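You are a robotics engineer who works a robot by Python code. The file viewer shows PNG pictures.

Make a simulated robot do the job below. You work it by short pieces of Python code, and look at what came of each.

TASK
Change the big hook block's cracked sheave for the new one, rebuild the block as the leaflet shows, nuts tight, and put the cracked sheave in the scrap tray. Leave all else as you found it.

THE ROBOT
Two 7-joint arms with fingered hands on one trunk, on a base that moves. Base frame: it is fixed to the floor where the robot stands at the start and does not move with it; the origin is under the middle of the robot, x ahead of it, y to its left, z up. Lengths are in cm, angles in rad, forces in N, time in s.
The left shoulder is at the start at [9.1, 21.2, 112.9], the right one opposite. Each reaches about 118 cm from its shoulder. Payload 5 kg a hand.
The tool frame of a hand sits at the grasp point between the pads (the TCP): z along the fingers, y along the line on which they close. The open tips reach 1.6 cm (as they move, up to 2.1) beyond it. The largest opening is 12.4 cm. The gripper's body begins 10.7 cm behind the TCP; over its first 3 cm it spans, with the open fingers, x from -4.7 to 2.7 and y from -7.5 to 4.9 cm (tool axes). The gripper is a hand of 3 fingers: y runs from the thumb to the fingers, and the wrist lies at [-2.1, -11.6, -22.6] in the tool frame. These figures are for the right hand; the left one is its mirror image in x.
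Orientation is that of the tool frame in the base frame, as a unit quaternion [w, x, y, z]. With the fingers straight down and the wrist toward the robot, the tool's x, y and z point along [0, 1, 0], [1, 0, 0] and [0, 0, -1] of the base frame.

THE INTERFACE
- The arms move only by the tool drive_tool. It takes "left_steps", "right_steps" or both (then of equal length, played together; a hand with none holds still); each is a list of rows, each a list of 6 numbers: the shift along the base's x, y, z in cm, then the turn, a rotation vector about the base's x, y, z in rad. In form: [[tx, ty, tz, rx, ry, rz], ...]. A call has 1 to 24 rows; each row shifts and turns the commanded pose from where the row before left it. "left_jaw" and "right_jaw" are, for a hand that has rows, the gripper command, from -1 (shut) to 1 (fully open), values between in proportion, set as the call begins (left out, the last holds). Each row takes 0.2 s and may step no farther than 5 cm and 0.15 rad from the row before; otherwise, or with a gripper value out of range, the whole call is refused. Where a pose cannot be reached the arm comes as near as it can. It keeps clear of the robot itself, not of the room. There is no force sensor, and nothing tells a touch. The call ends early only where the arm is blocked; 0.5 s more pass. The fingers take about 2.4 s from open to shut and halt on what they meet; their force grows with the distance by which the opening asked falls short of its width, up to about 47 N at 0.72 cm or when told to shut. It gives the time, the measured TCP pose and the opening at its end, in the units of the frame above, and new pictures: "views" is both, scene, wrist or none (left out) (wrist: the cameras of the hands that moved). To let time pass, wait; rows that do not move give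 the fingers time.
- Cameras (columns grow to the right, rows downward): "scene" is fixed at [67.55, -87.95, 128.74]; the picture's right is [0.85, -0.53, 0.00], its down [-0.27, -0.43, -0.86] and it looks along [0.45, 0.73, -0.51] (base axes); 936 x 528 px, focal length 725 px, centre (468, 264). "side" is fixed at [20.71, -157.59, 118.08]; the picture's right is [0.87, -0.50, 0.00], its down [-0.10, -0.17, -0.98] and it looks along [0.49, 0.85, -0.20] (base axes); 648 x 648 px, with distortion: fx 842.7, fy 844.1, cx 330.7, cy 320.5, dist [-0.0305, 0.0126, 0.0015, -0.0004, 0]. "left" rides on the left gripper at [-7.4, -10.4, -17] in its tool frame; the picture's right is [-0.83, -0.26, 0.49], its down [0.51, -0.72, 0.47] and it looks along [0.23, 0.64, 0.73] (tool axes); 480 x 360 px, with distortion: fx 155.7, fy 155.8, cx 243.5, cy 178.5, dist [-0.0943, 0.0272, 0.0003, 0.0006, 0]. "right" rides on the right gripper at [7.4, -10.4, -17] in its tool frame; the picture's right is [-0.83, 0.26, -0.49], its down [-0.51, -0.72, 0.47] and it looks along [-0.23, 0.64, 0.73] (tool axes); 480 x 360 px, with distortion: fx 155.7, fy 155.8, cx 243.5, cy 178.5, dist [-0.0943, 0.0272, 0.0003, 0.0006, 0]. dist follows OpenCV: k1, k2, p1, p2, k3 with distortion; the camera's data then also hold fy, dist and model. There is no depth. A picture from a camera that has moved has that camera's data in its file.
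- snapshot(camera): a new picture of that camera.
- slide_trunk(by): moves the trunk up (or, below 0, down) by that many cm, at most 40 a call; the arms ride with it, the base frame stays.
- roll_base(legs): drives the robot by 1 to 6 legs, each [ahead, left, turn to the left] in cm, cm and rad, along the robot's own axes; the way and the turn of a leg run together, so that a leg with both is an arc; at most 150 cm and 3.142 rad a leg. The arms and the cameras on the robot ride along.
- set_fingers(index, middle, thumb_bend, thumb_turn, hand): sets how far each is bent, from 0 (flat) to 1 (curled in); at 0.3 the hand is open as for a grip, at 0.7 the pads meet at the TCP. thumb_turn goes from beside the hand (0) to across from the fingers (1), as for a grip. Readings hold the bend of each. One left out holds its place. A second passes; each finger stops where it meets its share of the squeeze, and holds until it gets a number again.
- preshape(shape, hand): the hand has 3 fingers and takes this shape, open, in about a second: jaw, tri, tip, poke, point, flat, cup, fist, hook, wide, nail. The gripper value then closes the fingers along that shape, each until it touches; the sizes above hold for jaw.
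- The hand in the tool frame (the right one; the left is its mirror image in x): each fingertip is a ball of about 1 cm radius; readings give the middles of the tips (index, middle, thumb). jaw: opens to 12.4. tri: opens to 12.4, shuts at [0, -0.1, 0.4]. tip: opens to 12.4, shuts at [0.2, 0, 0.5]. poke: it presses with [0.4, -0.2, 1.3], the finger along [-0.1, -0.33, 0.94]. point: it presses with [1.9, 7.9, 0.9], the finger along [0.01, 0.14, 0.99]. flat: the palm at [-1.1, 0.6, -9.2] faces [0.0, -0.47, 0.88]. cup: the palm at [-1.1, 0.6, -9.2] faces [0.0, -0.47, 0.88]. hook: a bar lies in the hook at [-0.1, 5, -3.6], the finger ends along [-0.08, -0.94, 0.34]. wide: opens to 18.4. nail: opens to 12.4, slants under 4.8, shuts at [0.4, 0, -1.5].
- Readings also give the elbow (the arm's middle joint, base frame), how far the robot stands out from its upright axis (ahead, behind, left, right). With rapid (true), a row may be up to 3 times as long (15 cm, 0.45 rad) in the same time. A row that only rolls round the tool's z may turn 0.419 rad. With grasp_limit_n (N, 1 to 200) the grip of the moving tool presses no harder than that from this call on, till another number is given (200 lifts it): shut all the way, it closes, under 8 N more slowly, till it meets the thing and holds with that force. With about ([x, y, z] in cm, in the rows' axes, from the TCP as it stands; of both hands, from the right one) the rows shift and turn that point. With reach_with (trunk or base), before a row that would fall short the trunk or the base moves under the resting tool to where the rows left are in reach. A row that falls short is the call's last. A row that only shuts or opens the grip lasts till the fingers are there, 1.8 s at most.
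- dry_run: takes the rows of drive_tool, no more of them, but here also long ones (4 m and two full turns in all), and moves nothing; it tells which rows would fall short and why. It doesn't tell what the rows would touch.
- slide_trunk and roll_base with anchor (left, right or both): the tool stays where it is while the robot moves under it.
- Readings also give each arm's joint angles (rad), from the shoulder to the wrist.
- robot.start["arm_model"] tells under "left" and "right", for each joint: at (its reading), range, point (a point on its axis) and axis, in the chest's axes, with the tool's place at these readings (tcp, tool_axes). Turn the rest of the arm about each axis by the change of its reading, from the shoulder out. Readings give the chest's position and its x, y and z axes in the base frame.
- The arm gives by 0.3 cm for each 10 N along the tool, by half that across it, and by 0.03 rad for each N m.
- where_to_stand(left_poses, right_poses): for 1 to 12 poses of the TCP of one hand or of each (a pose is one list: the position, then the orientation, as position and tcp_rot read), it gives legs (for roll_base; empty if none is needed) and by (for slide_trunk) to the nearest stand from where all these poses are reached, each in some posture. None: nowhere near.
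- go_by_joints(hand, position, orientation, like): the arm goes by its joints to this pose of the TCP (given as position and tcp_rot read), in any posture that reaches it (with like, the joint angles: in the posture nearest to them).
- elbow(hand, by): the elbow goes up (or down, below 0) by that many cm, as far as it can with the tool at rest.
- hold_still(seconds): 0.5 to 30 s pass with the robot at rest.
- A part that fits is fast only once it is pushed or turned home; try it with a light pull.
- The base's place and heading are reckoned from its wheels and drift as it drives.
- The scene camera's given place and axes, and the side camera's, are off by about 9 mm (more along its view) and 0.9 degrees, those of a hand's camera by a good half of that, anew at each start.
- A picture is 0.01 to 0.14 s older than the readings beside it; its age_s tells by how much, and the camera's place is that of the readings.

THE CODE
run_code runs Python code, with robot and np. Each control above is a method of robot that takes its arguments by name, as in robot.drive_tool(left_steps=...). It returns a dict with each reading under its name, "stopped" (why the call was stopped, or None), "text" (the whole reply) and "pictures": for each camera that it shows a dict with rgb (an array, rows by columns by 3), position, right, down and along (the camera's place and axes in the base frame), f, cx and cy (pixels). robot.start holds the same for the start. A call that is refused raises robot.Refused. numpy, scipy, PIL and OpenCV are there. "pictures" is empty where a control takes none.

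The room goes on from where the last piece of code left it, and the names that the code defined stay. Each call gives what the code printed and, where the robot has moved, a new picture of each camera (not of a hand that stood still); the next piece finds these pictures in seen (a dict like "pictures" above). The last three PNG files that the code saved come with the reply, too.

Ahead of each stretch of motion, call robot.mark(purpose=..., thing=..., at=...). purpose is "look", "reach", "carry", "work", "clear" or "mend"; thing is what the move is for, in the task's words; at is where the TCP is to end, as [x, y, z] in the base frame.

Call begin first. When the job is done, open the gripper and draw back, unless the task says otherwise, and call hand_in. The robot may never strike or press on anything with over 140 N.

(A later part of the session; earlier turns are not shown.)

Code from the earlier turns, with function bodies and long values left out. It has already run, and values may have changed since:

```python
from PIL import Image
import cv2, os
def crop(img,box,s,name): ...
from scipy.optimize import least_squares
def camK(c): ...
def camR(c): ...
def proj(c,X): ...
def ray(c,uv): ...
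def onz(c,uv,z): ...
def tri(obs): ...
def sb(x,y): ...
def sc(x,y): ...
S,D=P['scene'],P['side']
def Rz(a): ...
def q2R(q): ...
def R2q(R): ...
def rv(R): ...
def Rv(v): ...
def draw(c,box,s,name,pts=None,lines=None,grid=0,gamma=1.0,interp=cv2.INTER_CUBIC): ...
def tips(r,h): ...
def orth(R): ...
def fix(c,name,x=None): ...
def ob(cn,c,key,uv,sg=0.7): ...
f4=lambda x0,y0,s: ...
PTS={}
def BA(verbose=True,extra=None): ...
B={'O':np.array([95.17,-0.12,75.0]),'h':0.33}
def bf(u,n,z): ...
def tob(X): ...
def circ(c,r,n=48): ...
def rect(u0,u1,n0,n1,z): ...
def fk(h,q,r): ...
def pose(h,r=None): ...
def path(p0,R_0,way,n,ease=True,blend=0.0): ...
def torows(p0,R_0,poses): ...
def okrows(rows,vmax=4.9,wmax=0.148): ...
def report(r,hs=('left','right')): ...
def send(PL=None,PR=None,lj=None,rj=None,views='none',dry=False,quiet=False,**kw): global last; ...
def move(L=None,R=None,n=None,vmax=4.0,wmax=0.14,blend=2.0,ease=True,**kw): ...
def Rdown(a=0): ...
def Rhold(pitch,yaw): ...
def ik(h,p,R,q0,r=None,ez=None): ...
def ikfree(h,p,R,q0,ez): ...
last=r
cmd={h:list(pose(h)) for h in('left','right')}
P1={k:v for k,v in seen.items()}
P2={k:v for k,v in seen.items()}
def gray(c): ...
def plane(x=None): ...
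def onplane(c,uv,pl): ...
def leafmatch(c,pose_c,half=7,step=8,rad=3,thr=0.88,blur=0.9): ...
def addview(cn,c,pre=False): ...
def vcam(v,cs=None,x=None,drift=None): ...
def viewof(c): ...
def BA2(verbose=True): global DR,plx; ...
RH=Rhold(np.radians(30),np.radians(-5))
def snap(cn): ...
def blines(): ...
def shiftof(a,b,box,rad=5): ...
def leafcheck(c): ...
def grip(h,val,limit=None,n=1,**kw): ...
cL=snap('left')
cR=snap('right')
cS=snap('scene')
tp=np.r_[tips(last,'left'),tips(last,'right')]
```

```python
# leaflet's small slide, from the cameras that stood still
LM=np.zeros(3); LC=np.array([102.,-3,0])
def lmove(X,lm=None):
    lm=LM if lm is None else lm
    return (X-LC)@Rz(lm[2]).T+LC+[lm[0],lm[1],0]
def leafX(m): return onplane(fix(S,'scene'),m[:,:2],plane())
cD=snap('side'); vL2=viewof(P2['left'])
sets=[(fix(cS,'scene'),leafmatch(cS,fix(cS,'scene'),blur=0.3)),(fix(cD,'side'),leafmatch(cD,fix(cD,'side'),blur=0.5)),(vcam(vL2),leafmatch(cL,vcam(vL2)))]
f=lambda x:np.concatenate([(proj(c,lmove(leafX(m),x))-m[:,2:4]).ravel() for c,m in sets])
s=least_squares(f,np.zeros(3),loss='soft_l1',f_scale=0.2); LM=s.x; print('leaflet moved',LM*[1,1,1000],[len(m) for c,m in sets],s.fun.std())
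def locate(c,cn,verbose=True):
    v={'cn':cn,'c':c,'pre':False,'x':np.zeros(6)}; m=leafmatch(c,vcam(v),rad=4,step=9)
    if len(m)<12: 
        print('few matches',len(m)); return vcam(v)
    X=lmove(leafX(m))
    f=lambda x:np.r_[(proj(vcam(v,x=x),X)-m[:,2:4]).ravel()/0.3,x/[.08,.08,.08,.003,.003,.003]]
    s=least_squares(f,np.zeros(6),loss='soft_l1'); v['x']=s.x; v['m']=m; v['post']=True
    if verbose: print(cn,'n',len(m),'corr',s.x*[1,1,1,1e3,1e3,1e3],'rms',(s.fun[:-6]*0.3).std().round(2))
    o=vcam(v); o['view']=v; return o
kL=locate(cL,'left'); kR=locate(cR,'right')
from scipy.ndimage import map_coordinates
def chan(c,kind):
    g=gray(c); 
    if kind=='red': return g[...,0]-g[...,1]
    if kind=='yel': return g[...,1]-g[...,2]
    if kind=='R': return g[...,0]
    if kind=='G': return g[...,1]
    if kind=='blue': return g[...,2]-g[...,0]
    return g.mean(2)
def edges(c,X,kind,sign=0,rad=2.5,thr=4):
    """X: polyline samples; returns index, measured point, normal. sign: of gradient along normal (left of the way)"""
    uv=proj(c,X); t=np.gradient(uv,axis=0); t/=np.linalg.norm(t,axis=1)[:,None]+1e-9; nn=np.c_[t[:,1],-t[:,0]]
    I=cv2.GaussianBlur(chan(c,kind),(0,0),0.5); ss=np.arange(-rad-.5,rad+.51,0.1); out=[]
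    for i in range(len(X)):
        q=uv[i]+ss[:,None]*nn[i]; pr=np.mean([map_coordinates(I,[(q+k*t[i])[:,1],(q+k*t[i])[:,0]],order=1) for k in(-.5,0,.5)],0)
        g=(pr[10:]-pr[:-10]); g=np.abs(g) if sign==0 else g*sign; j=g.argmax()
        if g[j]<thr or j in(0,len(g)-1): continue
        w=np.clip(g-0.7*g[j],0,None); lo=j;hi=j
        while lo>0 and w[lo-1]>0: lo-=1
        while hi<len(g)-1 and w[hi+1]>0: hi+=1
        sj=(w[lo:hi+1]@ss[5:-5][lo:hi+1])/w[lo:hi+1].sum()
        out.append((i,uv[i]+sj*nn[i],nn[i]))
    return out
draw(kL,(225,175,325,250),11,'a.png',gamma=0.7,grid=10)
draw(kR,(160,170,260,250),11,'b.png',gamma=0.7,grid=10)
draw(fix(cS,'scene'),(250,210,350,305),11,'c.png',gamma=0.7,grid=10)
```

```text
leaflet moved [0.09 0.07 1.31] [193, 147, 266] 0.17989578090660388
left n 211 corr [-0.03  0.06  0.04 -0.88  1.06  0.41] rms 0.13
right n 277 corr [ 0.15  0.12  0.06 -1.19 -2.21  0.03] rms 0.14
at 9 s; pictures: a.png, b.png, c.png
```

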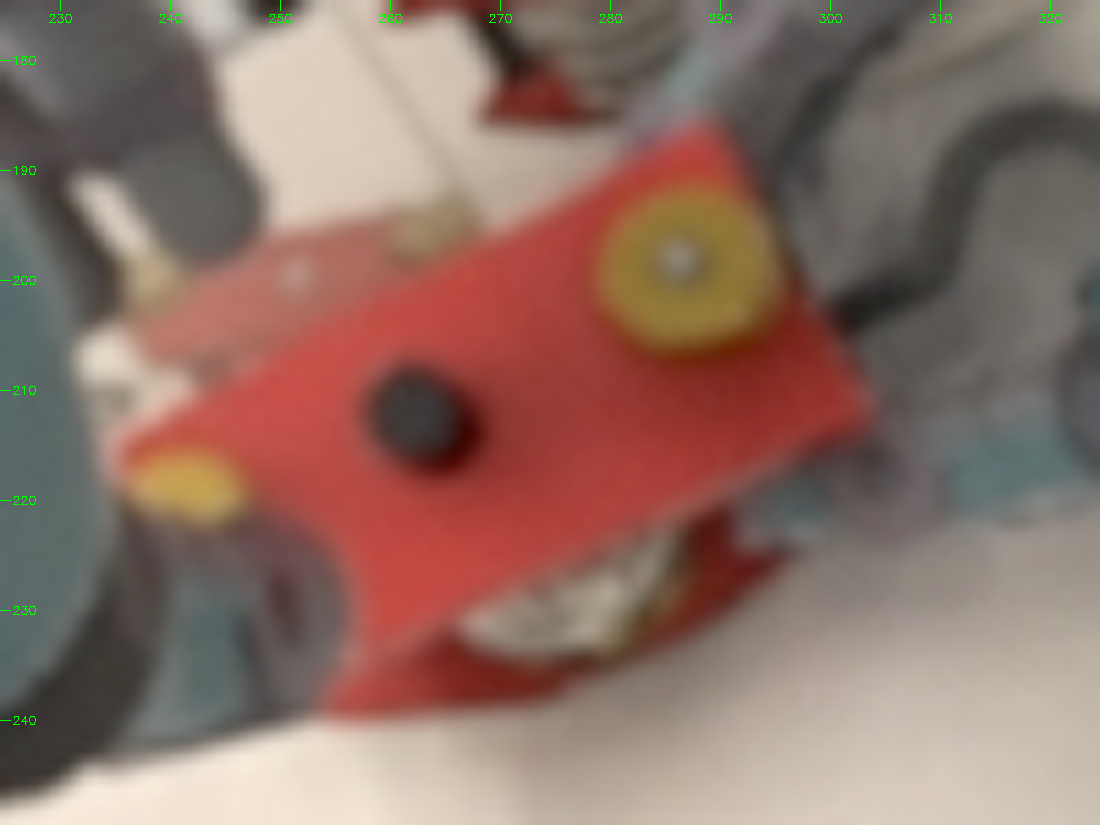

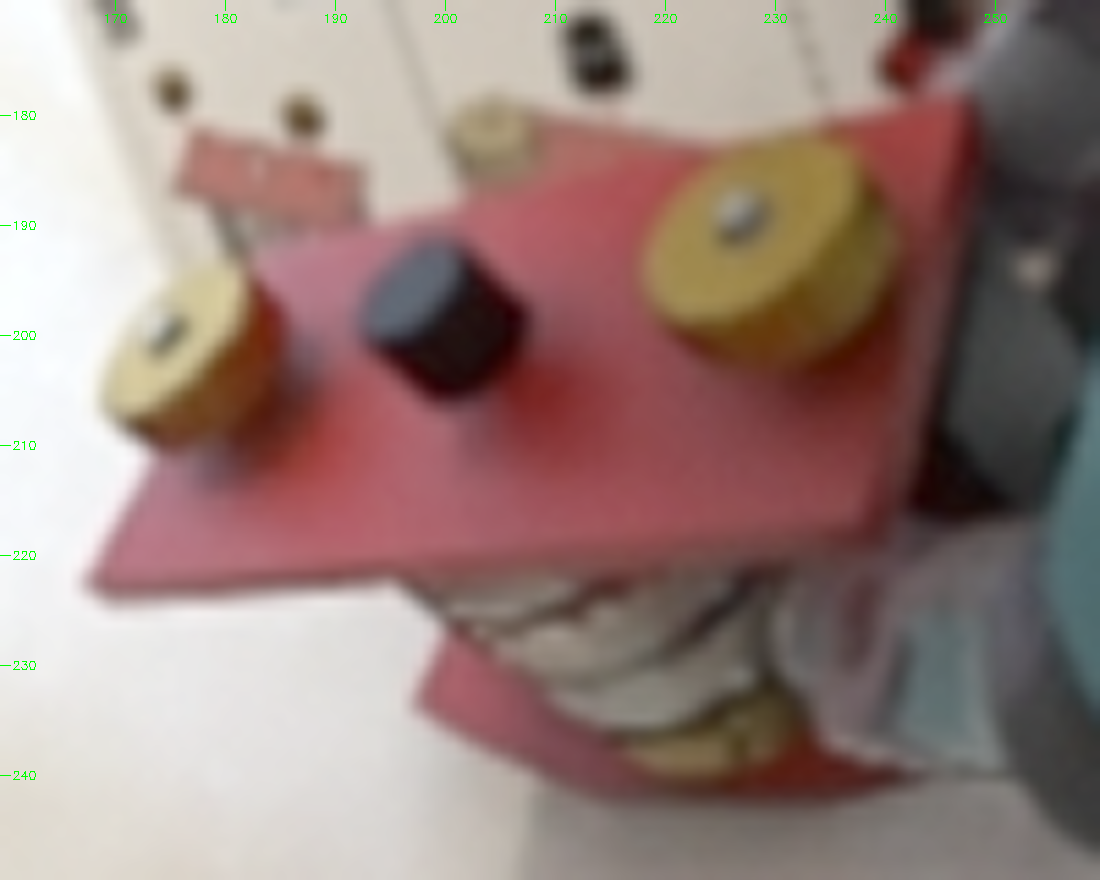

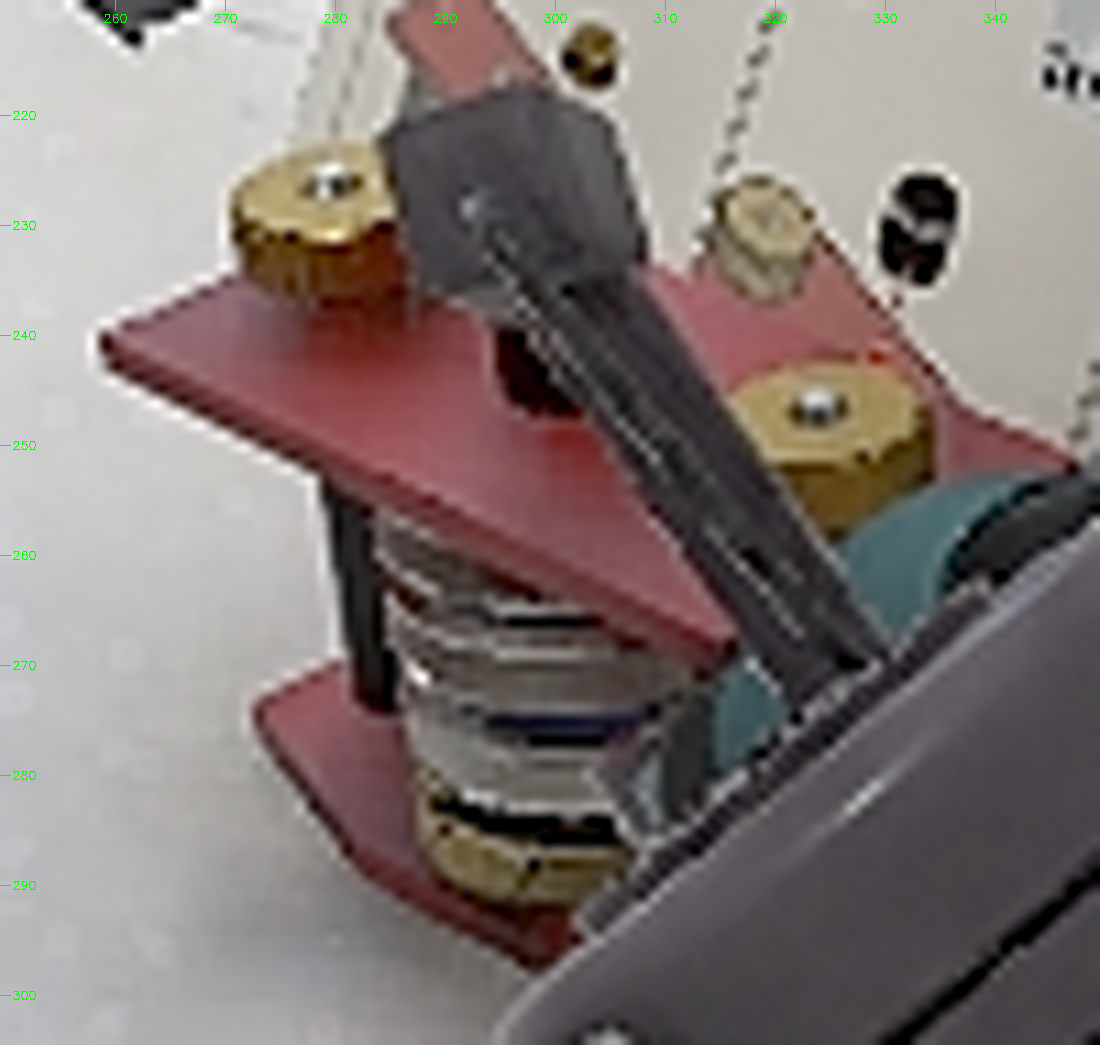

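```python
from scipy.spatial import ConvexHull
def cylv(c,r,z0,z1,n=40):
    t=np.linspace(0,2*np.pi,n,endpoint=False); a=np.c_[c[0]+r*np.cos(t),c[1]+r*np.sin(t)]
    return np.r_[np.c_[a,np.full(n,z0)],np.c_[a,np.full(n,z1)]]
def boxv(u0,u1,n0,n1,z0,z1): return np.array([[u,n,z] for u in(u0,u1) for n in(n0,n1) for z in(z0,z1)],float)
def b2w(X,ps):
    # ps: x,y,z,heading,tilt about u, tilt about n ; X in (u,n,z)
    h=ps[3]; M=np.array([[np.sin(h),-np.cos(h),0],[np.cos(h),np.sin(h),0],[0,0,1.]]).T
    return (np.atleast_2d(X)@Rv([ps[4],ps[5],0]).T)@M.T+ps[:3]
def silh(c,V,step=1.5):
    """samples on the outline of convex vertex set V (world): (i,j,t)"""
    uv=proj(c,V); hv=ConvexHull(uv).vertices; out=[]; acc=0
    for a,b in zip(hv,np.roll(hv,-1)):
        L=np.linalg.norm(uv[b]-uv[a]); s=step/2-acc if not out else step-acc
        s=max(s,0)
        while s<L:
            if L<4 or 1.5<s<L-1.5: out.append((a,b,s/L))
            s+=step
        acc=L-(s-step)
    return np.array(out)
def edge1(I,uv,nn,sign,rad,thr):
    ss=np.arange(-rad-.5,rad+.51,0.1); t=np.array([-nn[1],nn[0]]); q=uv+ss[:,None]*nn
    pr=np.mean([map_coordinates(I,[(q+k*t)[:,1],(q+k*t)[:,0]],order=1) for k in(-.5,0,.5)],0)
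    g=pr[10:]-pr[:-10]; g=np.abs(g) if sign==0 else g*sign; j=g.argmax()
    if g[j]<thr or j in(0,len(g)-1): return None
    w=np.clip(g-0.7*g[j],0,None); lo=hi=j
    while lo>0 and w[lo-1]>0: lo-=1
    while hi<len(g)-1 and w[hi+1]>0: hi+=1
    return uv+nn*(w[lo:hi+1]@ss[5:-5][lo:hi+1])/w[lo:hi+1].sum()
def chan2(c,kind):
    g=gray(c); r,gg,b=g[...,0],g[...,1],g[...,2]
    I={'red':r-gg,'yel':gg-b,'R':r,'G':gg,'B':b,'blue':b-r,'gray':g.mean(2)}[kind]
    return cv2.GaussianBlur(I,(0,0),0.5)
def fitsil(items,x0,prior,iters=(2.5,1.8,1.5),show=True,fs=1.0,sg=0.3):
    """items: (cam, f(x)->vertices, channel, sign outward, thr, keep(uv,normal))"""
    x=np.array(x0,float); Is=[chan2(it[0],it[2]) for it in items]
    for rad in iters:
        M=[]
        for (c,f,kind,sign,thr,keep),I in zip(items,Is):
            V=f(x); sm=silh(c,V); a=sm[:,0].astype(int);b=sm[:,1].astype(int);t=sm[:,2:3]
            X=V[a]*(1-t)+V[b]*t; uv=proj(c,X); d=proj(c,X+0.01*(V[b]-V[a]))-uv; d/=np.linalg.norm(d,axis=1)[:,None]; nn=np.c_[d[:,1],-d[:,0]]
            k=[];E=[]
            for i in range(len(uv)):
                if keep and not keep(uv[i],nn[i]): continue
                e=edge1(I,uv[i],nn[i],sign,rad,thr)
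                if e is not None: k.append(i);E.append(e)
            M.append((a[k],b[k],t[k],np.array(E).reshape(-1,2),nn[k]))
        def res(x):
            o=[]
            for it,(a,b,t,E,nn) in zip(items,M):
                if len(a)==0: continue
                V=it[1](x); o.append(((proj(it[0],V[a]*(1-t)+V[b]*t)-E)*nn).sum(1)/sg)
            return np.r_[np.concatenate(o),(x-x0)/prior]
        s=least_squares(res,x,loss='cauchy',f_scale=fs); x=s.x
    sd=np.sqrt(np.diag(np.linalg.pinv(s.jac.T@s.jac)))
    if show: print('n',[len(m[0]) for m in M],'med',np.median(np.abs(s.fun[:-len(x)]))*sg)
    return x,sd,M
def hull3(c,V):
    hv=ConvexHull(proj(c,V)).vertices; return V[np.r_[hv,hv[0]]]
def drawfit(c,box,s,name,items,x,M,gamma=0.7,**kw):
    im=draw(c,box,s,None,lines=[hull3(c,it[1](x)) for it in items if it[0] is c],gamma=gamma,**kw)
    for it,m in zip(items,M):
        if it[0] is c:
            for e in m[3]: cv2.circle(im,tuple(np.round((e-[box[0],box[1]]+.5)*s-.5).astype(int)),2,(0,255,0),-1)
    if name: Image.fromarray(im).save(name)
    return im
Sf=fix(S,'scene');Df=fix(D,'side');aL=vcam(viewof(P2['left']));aR=vcam(viewof(P2['right']));kS=fix(cS,'scene')
# x: before(4) after(6) dims: zt,pu0,pu1,pw,nutR r,nut z0,nut z1,cap u,cap r,cap z1, stud half dist, plate th, bot u0, bot w
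x0=np.r_[95.16,-.24,75.15,.33, 95.1,-.27,75.15,.315,0,0, 6.6,-6.25,6.3,2.8,1.35,7.0,7.9,-.2,.85,7.9,4.8,0.4]
pr=np.r_[.3,.3,.002,.02,.3,.3,.2,.03,.03,.03,[.2]*12]
bef=lambda x:np.r_[x[:4],0,0]; aft=lambda x:x[4:10]
parts={'plate':lambda x:boxv(x[11],x[12],-x[13],x[13],x[10]-x[21],x[10]),'nL':lambda x:cylv((-x[20],0),x[14],x[15],x[16]),'nR':lambda x:cylv((x[20],0),x[14],x[15],x[16]),'cap':lambda x:cylv((x[17],0),x[18],x[10],x[19])}
def It(c,ps,p,kind,sign,thr,keep=None): return (c,(lambda x:b2w(parts[p](x),ps(x))),kind,sign,thr,keep)
items=[]
for c,ps in((Sf,bef),(Df,bef),(aL,bef),(aR,bef),(kL,aft),(kR,aft),(kS,aft)):
    items.append(It(c,ps,'plate','red',-1,14))
    occ=(lambda uv,n:not(283<uv[0]<318)) if c is kS else None
    for p in('nL','nR'):
        if p=='nL' and (c is aL or c is kL): continue
        items.append(It(c,ps,p,'yel',-1,7,occ))
    if c is not kS: items.append(It(c,ps,'cap','R',1,15))
x,sd,M=fitsil(items,x0,pr)
np.set_printoptions(precision=3); print(x[:4],x[4:10],'\n',x[10:],'\n',sd); np.set_printoptions(precision=2)
xb=x.copy()
a=drawfit(kL,(225,175,325,250),6,None,items,x,M);b=drawfit(kR,(160,170,260,245),6,None,items,x,M);c_=drawfit(kS,(250,210,350,285),6,None,items,x,M);d=drawfit(Sf,(250,210,350,285),6,None,items,x,M)
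Image.fromarray(np.vstack([np.hstack([a,b]),np.hstack([c_,d])])).save('a.png')
```

```text
n [96, 28, 33, 25, 50, 5, 11, 15, 82, 29, 23, 61, 15, 27, 21, 81, 31, 23, 53, 22, 33, 27, 27, 17, 22] med 0.19385118758368666
[95.18  -0.189 75.15   0.333] [95.197 -0.226 75.196  0.306  0.008 -0.003] 
 [ 6.704 -5.96   6.186  2.804  1.227  7.057  8.036 -0.233  0.824  7.98   4.767  0.648] 
 [0.009 0.021 0.002 0.002 0.035 0.029 0.017 0.003 0.005 0.003 0.016 0.035 0.022 0.01  0.01  0.016 0.017 0.021 0.01  0.021 0.015 0.019]
at 9 s; pictures: a.png
```

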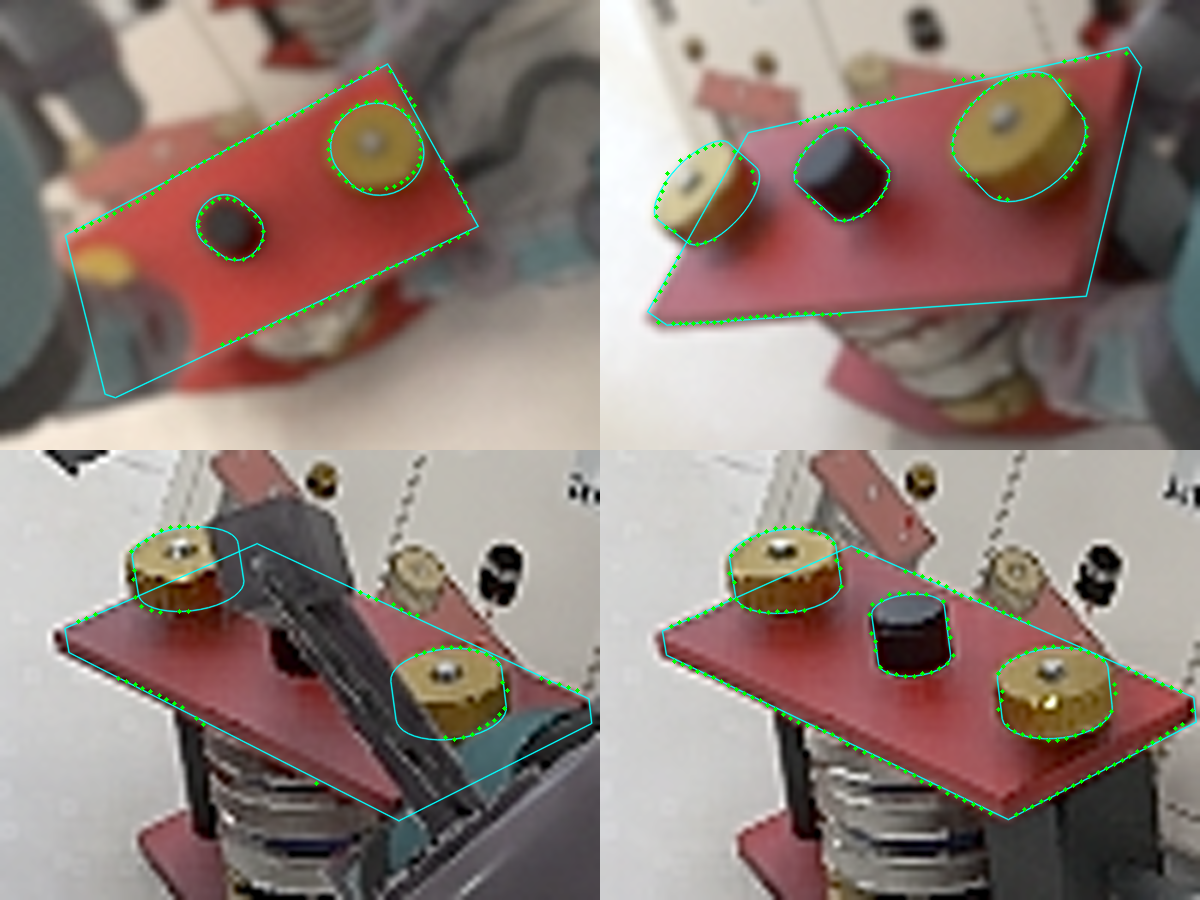

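```python
B['O']=np.array([95.197,-0.226,75.15])+0.05*np.array([-np.cos(.306),-np.sin(.306),0]); B['h']=0.306
ZP=6.75  # top of the top plate over the table
def truepose(k,h):
    v=k['view']; c=fix(v['c'],v['cn']); piv=c['position']+20*camR(c)[2]; dR=Rv(v['x'][3:])
    # tool pose from the nominal camera data (finer than the quaternion)
    sx=-1 if h=='left' else 1
    p,R=pose(h); return piv+dR@(p-piv)+v['x'][:3],dR@R
def look(hs=('left','right'),verbose=False):
    out={}
    for h in hs:
        k=locate(snap(h),h,verbose); out[h]=k
        if 'view' in k:
            p,R=truepose(k,h); k['tp']=(p,R)
            print(h,'true',tob(p),'minus cmd (u,n,z)',tob(p)-tob(cmd[h][0]),'rot',1000*rv(R@cmd[h][1].T),'n',len(k['view']['m']))
        else: k['tp']=pose(h)
    return out
def ttips(K,h='left'):
    p,R=K[h]['tp']; return p+np.array(last[h+'_fingertips'])@R.T
def at(pt,R,off): return np.array(pt)-R@np.array(off,float)
def two(K,center,half=45,s=6,name='a.png',gamma=0.7,**kw):
    ims=[]
    for h in K:
        u,v=proj(K[h],center)[0]; ims.append(draw(K[h],(int(u)-half,int(v)-half,int(u)+half,int(v)+half),s,None,gamma=gamma,**kw))
    im=np.hstack(ims)
    if name: Image.fromarray(im).save(name)
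    return im
def jawv(w): return -1+2*w/12.4
RC=Rdown(-0.5); CAP=(-0.23,0)
robot.mark(purpose='reach',thing='axle cap',at=list(at(bf(*CAP,ZP+1.5),RC,(.35,.2,0))))
r=move(L=[(at(bf(*CAP,ZP+3.3),RC,(.35,.2,0)),RC)],lj=jawv(2.7),n=8)
K=look(); print(tob(ttips(K)))
two(K,bf(0,0,8),pts=ttips(K),lines=[circ(bf(*CAP,8.03),.85),circ(bf(4.77,0,8.08),1.27),circ(bf(-4.77,0,8.08),1.27)])
```

```text
t 11.2 stopped None
left pos [94.76 -0.23 85.36] blk [-0.13 -0.37 10.21] err [-0.06  0.1   0.16] rot err(mrad) [ 3.09  2.54 -0.13] w 2.68 
   tips [[-0.77, 2.32, 0.46], [1.52, 2.31, 0.38], [-0.01, -2.47, 0.41]] bend [0.61, 0.62, 0.62, 1.0] elb [58.23, 33.98, 87.94] q [1.539, 0.325, -0.787, 1.669, 0.529, -1.58, 0.627]
left true [-0.07 -0.36 10.31] minus cmd (u,n,z) [-0.05 -0.02  0.26] rot [ 3.18  1.39 -0.49] n 151
right true [4.74 0.27 3.77] minus cmd (u,n,z) [-0.06  0.14  0.17] rot [-1.72  3.3   2.46] n 248
[[ 1.72  1.3   9.84]
 [-0.3   2.39  9.93]
 [-1.25 -2.53  9.91]]
at 11 s; pictures: scene, left, side, a.png
```

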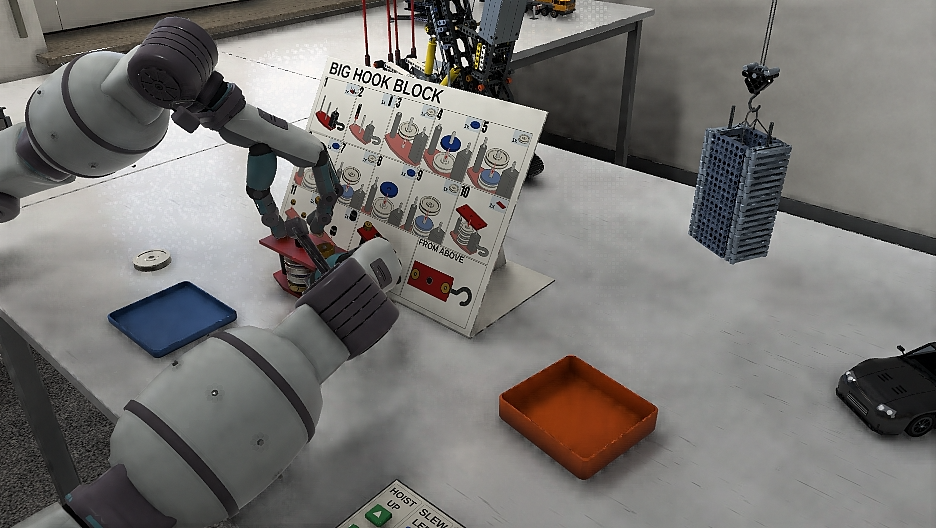

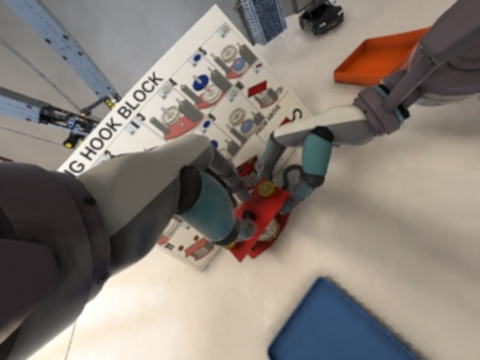

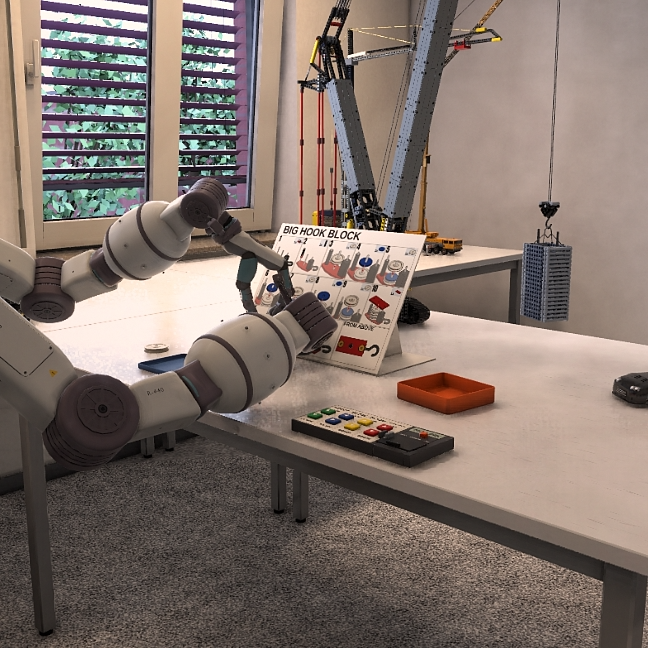

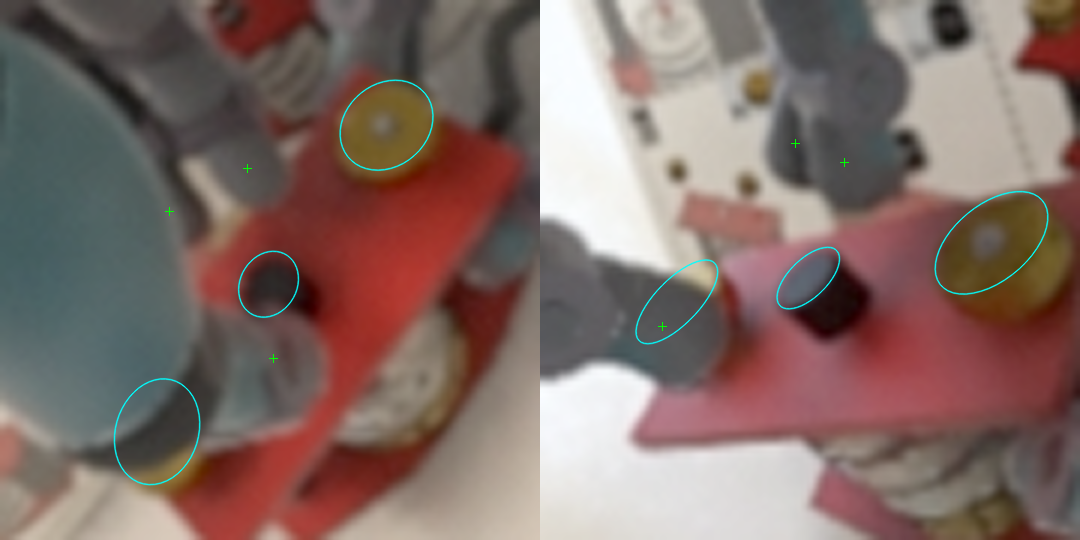

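```python
r=move(L=[(at(bf(*CAP,ZP+1.25),RC,(.35,.2,0)),RC)],n=4)
K0=look(); print(tob(ttips(K0)))
r=grip('left',-1,limit=15)
K=look(); print(tob(ttips(K)))
a=two(K0,bf(0,0,8),pts=ttips(K0),name=None);b=two(K,bf(0,0,8),pts=ttips(K),name=None); Image.fromarray(np.vstack([a,b])).save('a.png')
```

```text
t 12.3 stopped None
left pos [94.86 -0.27 83.53] blk [-0.06 -0.28  8.38] err [0.04 0.06 0.38] rot err(mrad) [-1.54 -1.27  1.42] w 2.69 
   tips [[-0.77, 2.32, 0.46], [1.52, 2.31, 0.38], [-0.01, -2.47, 0.41]] bend [0.62, 0.62, 0.62, 1.0] elb [57.51, 33.93, 87.0] q [1.517, 0.325, -0.792, 1.663, 0.511, -1.552, 0.628]
left true [-0.12 -0.31  8.43] minus cmd (u,n,z) [-0.1   0.03  0.43] rot [ 0.19 -1.18  1.46] n 177
right true [4.74 0.26 3.76] minus cmd (u,n,z) [-0.06  0.14  0.16] rot [-3.15  4.01  3.46] n 252
[[ 1.67  1.36  7.97]
 [-0.35  2.45  8.05]
 [-1.29 -2.48  8.02]]
t 13.2 stopped None
left pos [94.86 -0.38 83.47] blk [ 0.05 -0.32  8.32] err [ 0.04 -0.05  0.32] rot err(mrad) [-1.54 -1.27  1.42] w 0.76 
   tips [[-0.72, 1.29, 0.54], [1.53, 1.49, 0.46], [-0.04, -1.7, 0.36]] bend [0.67, 0.67, 0.67, 1.0] elb [57.51, 33.93, 87.0] q [1.517, 0.325, -0.792, 1.663, 0.513, -1.553, 0.63]
left true [-0.01 -0.24  8.5 ] minus cmd (u,n,z) [0.01 0.11 0.5 ] rot [-0.11 -1.8   2.21] n 179
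right true [4.73 0.26 3.76] minus cmd (u,n,z) [-0.07  0.14  0.16] rot [-1.81  2.99  2.38] n 249
[[ 1.24  0.55  7.96]
 [-0.64  1.8   8.04]
 [-0.78 -1.75  8.13]]
at 13 s; pictures: scene, left, side, a.png
```

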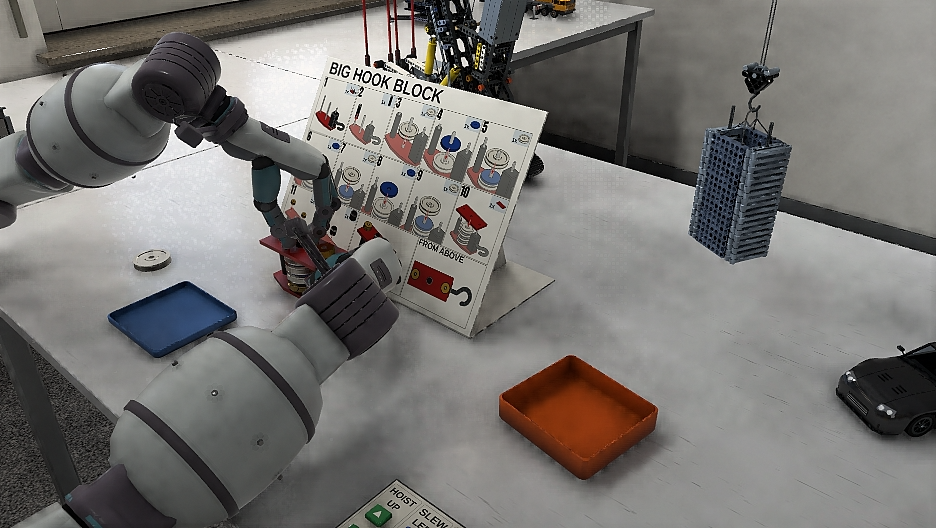

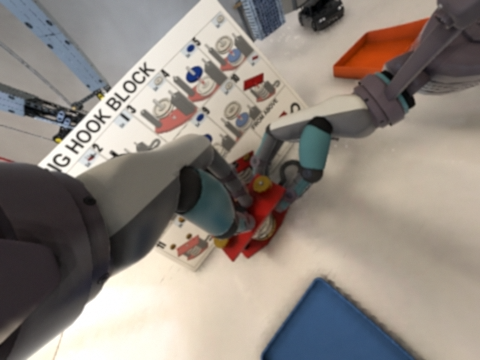

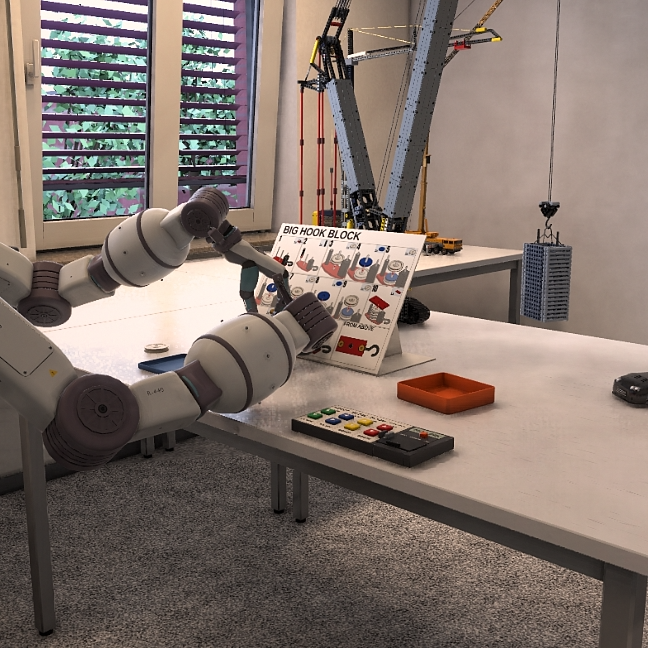

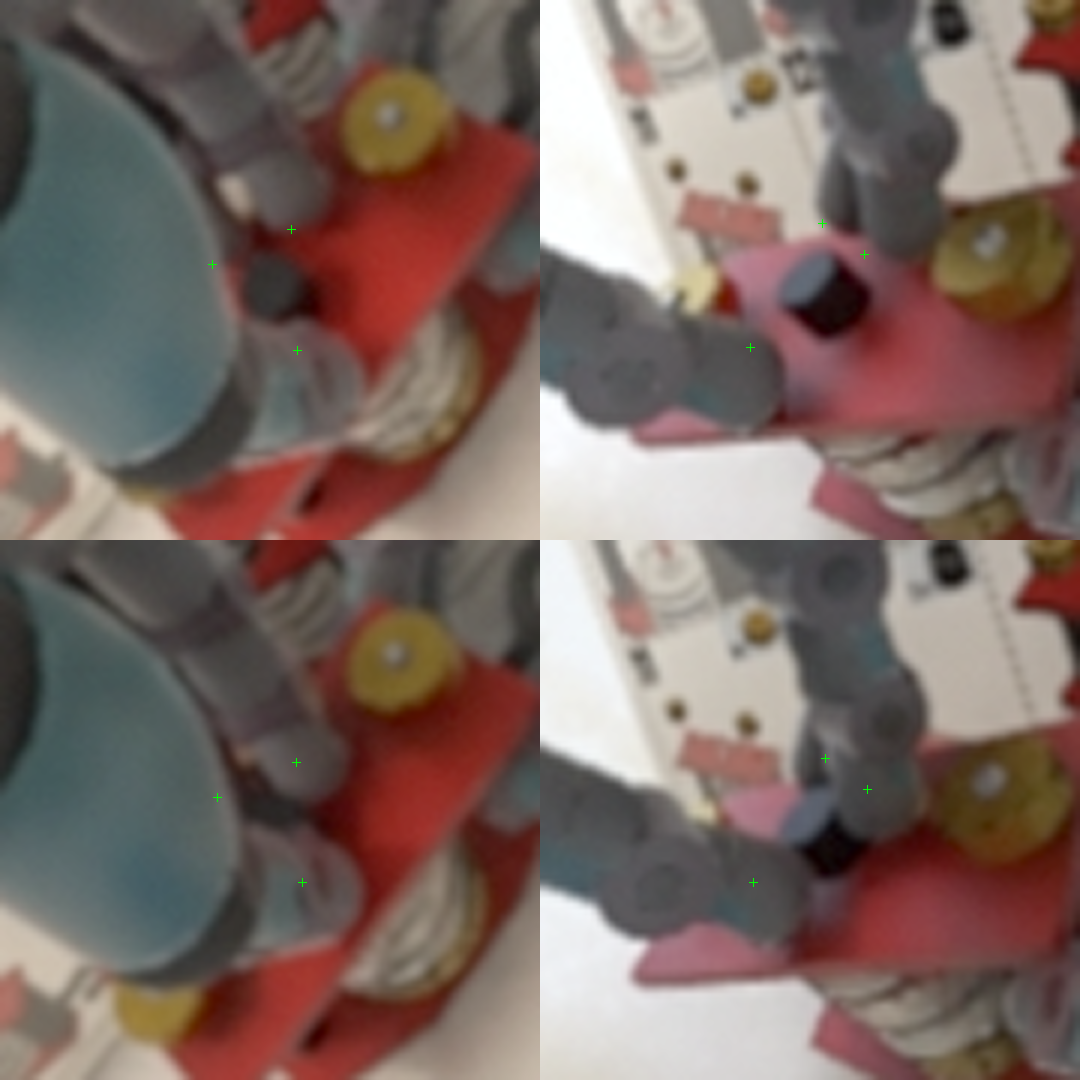

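```python
def up(h,dz,n=None,**kw):
    w=[(cmd[h][0]+[0,0,dz],cmd[h][1])]
    return move(L=w,n=n,**kw) if h=='left' else move(R=w,n=n,**kw)
capgrip=[x.copy() for x in cmd['left']]; Kcap0=K
robot.mark(purpose='work',thing='axle cap (pull off)',at=list(cmd['left'][0]+[0,0,2.6]))
r=up('left',2.6,n=8)
K=look(); print(tob(ttips(K)))
two(K,bf(0,0,8.5),pts=ttips(K))
```

```text
t 15.3 stopped None
left pos [94.77 -0.37 85.76] blk [ 0.01 -0.4  10.61] err [-0.05 -0.04  0.01] rot err(mrad) [1.54 1.27 1.42] w 0.01 
   tips [[-0.77, 0.92, 0.62], [1.48, 0.5, 0.32], [0.04, -0.78, 0.36]] bend [0.68, 0.71, 0.7, 1.0] elb [58.4, 33.43, 87.91] q [1.543, 0.318, -0.778, 1.67, 0.527, -1.59, 0.625]
left true [-0.03 -0.3  10.61] minus cmd (u,n,z) [-0.02  0.04  0.01] rot [ 1.88 -1.46  0.62] n 150
right true [4.94 0.11 3.78] minus cmd (u,n,z) [ 0.14 -0.02  0.18] rot [-5.75  0.82  2.1 ] n 253
[[ 1.08  0.14  9.99]
 [-1.09  0.85 10.3 ]
 [-0.44 -0.97 10.25]]
at 16 s; pictures: scene, left, side, a.png
```

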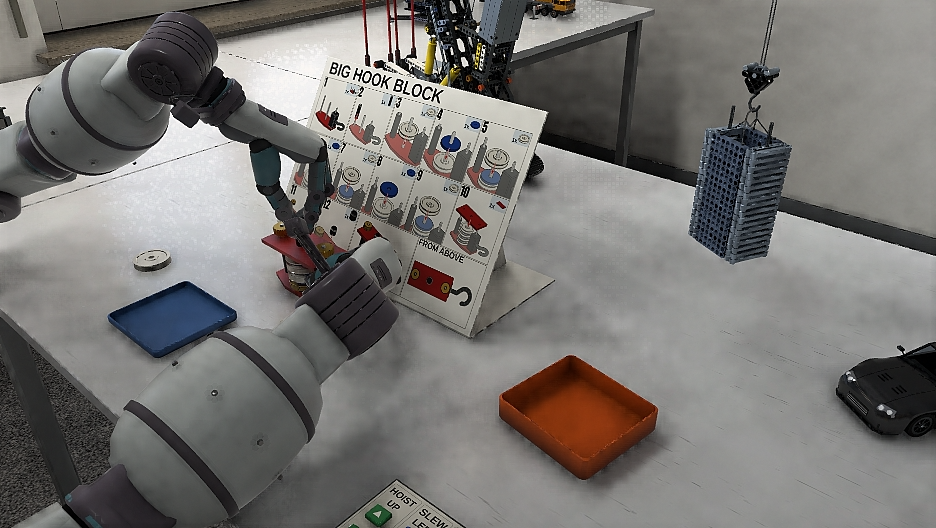

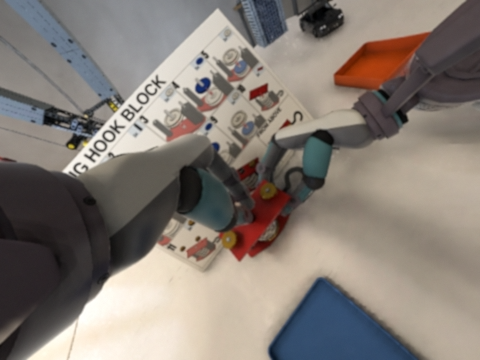

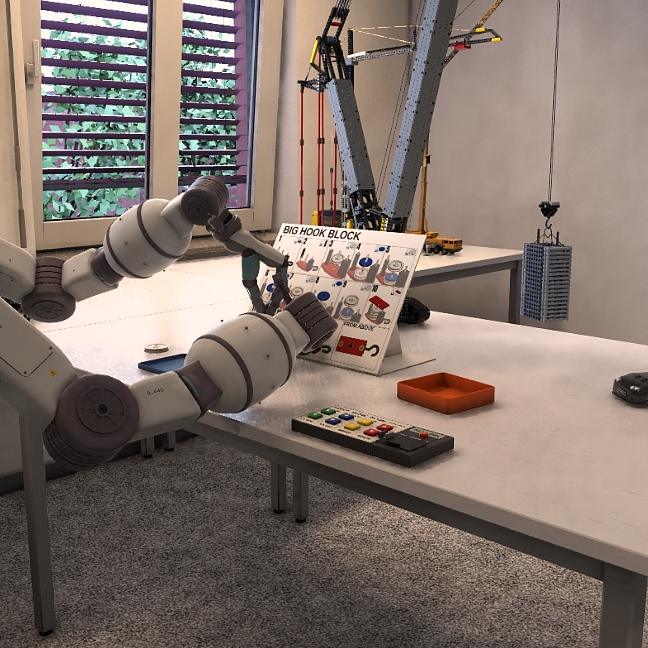

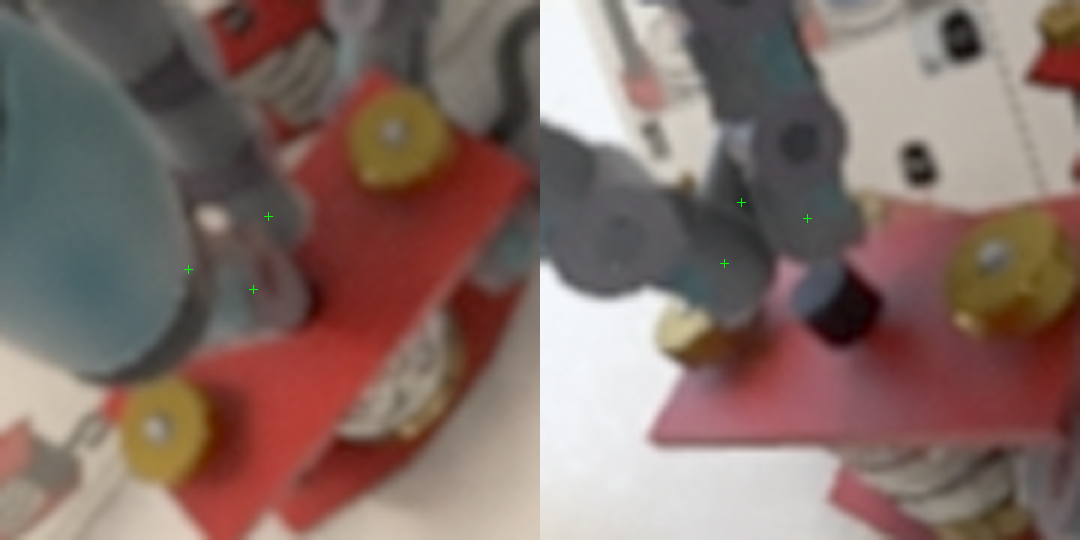

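```python
dims=xb.copy()
PS=xb[4:10].copy()
def blockfit(K,ps0,which=('plate','nL','nR','cap'),scene=True,iters=(4,3,2,1.5),name='a.png'):
    cams=[K[h] for h in K]; cs=None
    if scene: cs=fix(snap('scene'),'scene'); cams.append(cs)
    items=[]
    for c in cams:
        for p in which:
            if c is cs and p=='cap': continue
            kind,sign,thr={'plate':('red',-1,12),'nL':('yel',-1,7),'nR':('yel',-1,7),'cap':('R',1,15)}[p]
            items.append((c,(lambda x,p=p:b2w(parts[p](dims),x)),kind,sign,thr,None))
    x,sd,M=fitsil(items,ps0,np.array([1,1,.5,.1,.05,.05]),iters=iters)
    ims=[]
    for c in cams:
        u,v=proj(c,b2w([0,0,5],x))[0].astype(int); ims.append(drawfit(c,(u-50,v-50,u+50,v+50),5,None,items,x,M))
    if name: Image.fromarray(np.hstack(ims)).save(name)
    print('pose',np.round(x,3).tolist(),np.round(sd,3).tolist()); return x
PS1=blockfit(K,PS+[0.15,0,0,-0.04,0,0])
print(last['right_fingertips'],last['right_grip_width'])
cS2=snap('scene'); draw(fix(cS2,'scene'),(240,190,350,305),9,'b.png',gamma=.7,grid=10)
```

```text
n [81, 30, 28, 8, 43, 11, 32, 23, 45, 11, 22] med 0.2844048073159732
pose [95.521, -0.098, 75.23, 0.255, 0.039, -0.003] [0.036, 0.026, 0.012, 0.002, 0.005, 0.002]
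[[0.89, 2.1, 0.39], [-1.53, 2.17, 0.41], [0.08, -2.24, 0.32]] 2.41
at 19 s; pictures: a.png, b.png
```

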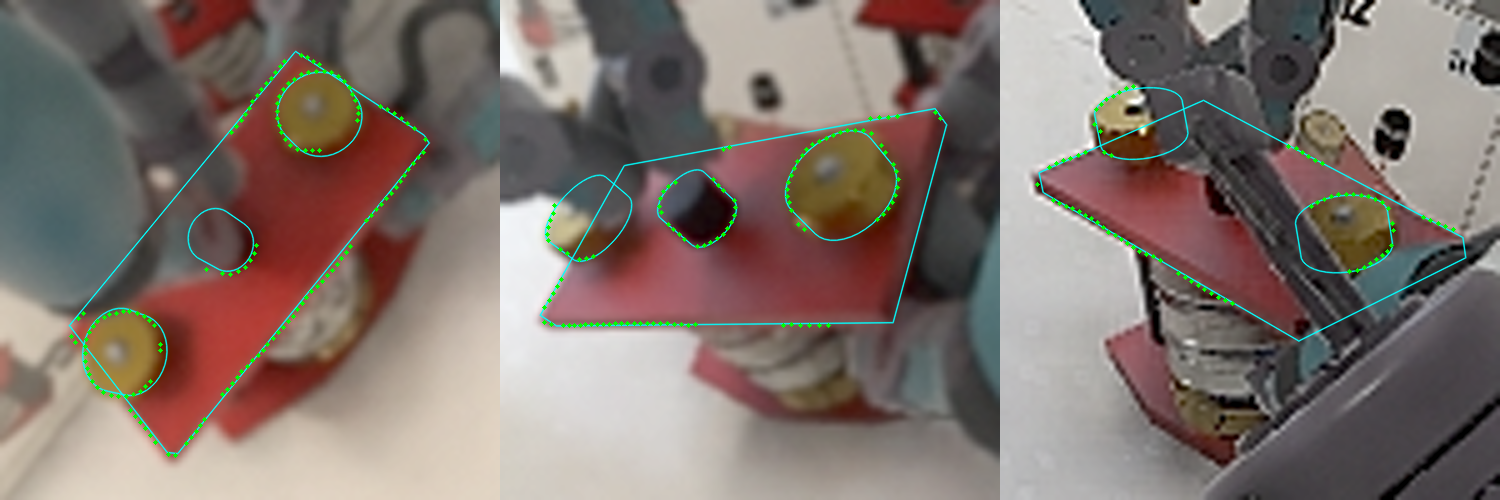

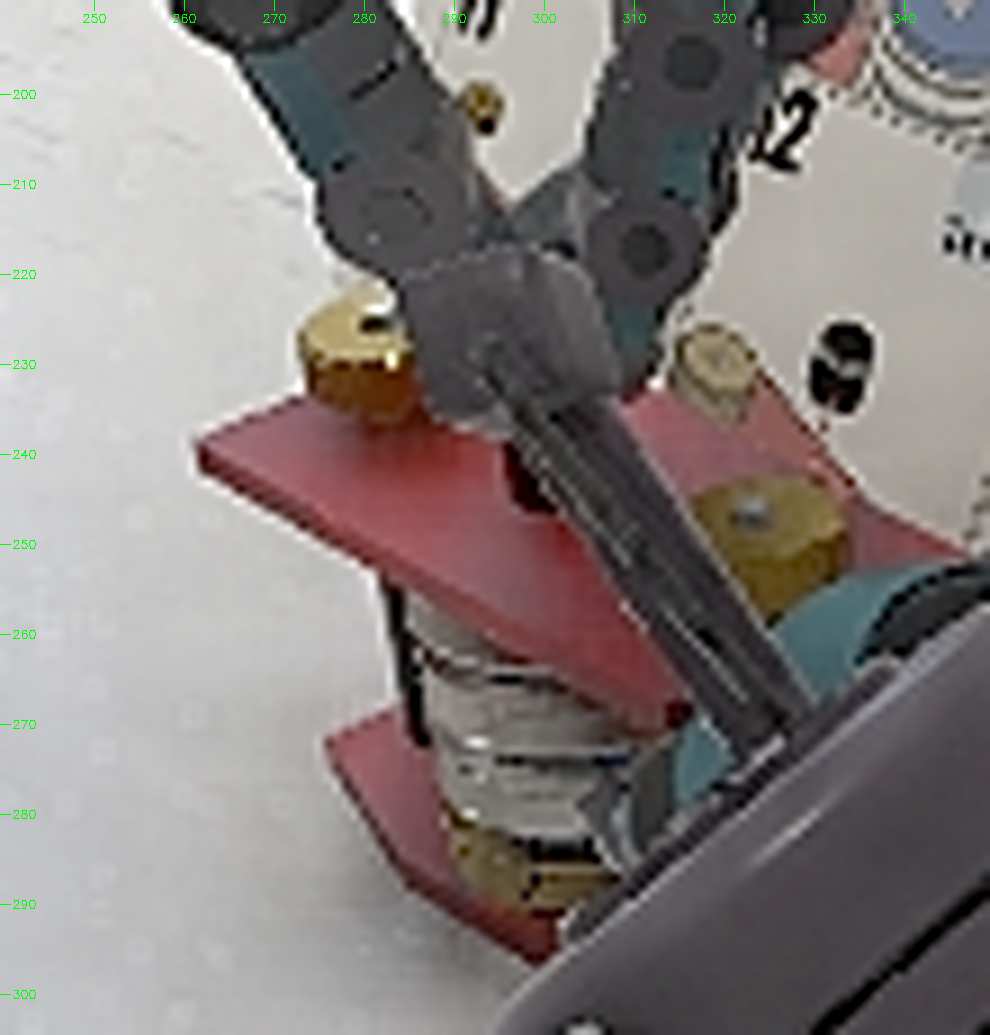

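```python
def rectify(c,a0,a1,b0,b1,res=0.025,post=False):
    o=PTS['lbl']; ea=PTS['lbr']-PTS['lbl']; ea/=np.linalg.norm(ea); pl=plane(); ea-=pl[1]*(ea@pl[1]); eb=np.cross(pl[1],ea); eb*=np.sign(eb[2]); o=o-pl[1]*((o-pl[0])@pl[1])
    A,Bb=np.meshgrid(np.arange(a0,a1,res),np.arange(b1,b0,-res)); X=o+A.reshape(-1,1)*ea+Bb.reshape(-1,1)*eb
    if post: X=lmove(X)
    m=proj(c,X).astype(np.float32); return cv2.remap(np.asarray(c['rgb']).astype(np.uint8),m[:,0].reshape(A.shape),m[:,1].reshape(A.shape),cv2.INTER_CUBIC)
a=rectify(Sf,0,26,0,11,0.022); b=rectify(kR,0,26,0,11,0.022,True); c_=rectify(vcam(viewof(P1['left'])),0,26,0,11,0.022)
Image.fromarray(np.vstack([a,b,c_])).save('a.png')
Image.fromarray(rectify(Sf,0,42,0,30.5,0.028)).save('b.png')
```

```text
at 19 s; pictures: a.png, b.png
```

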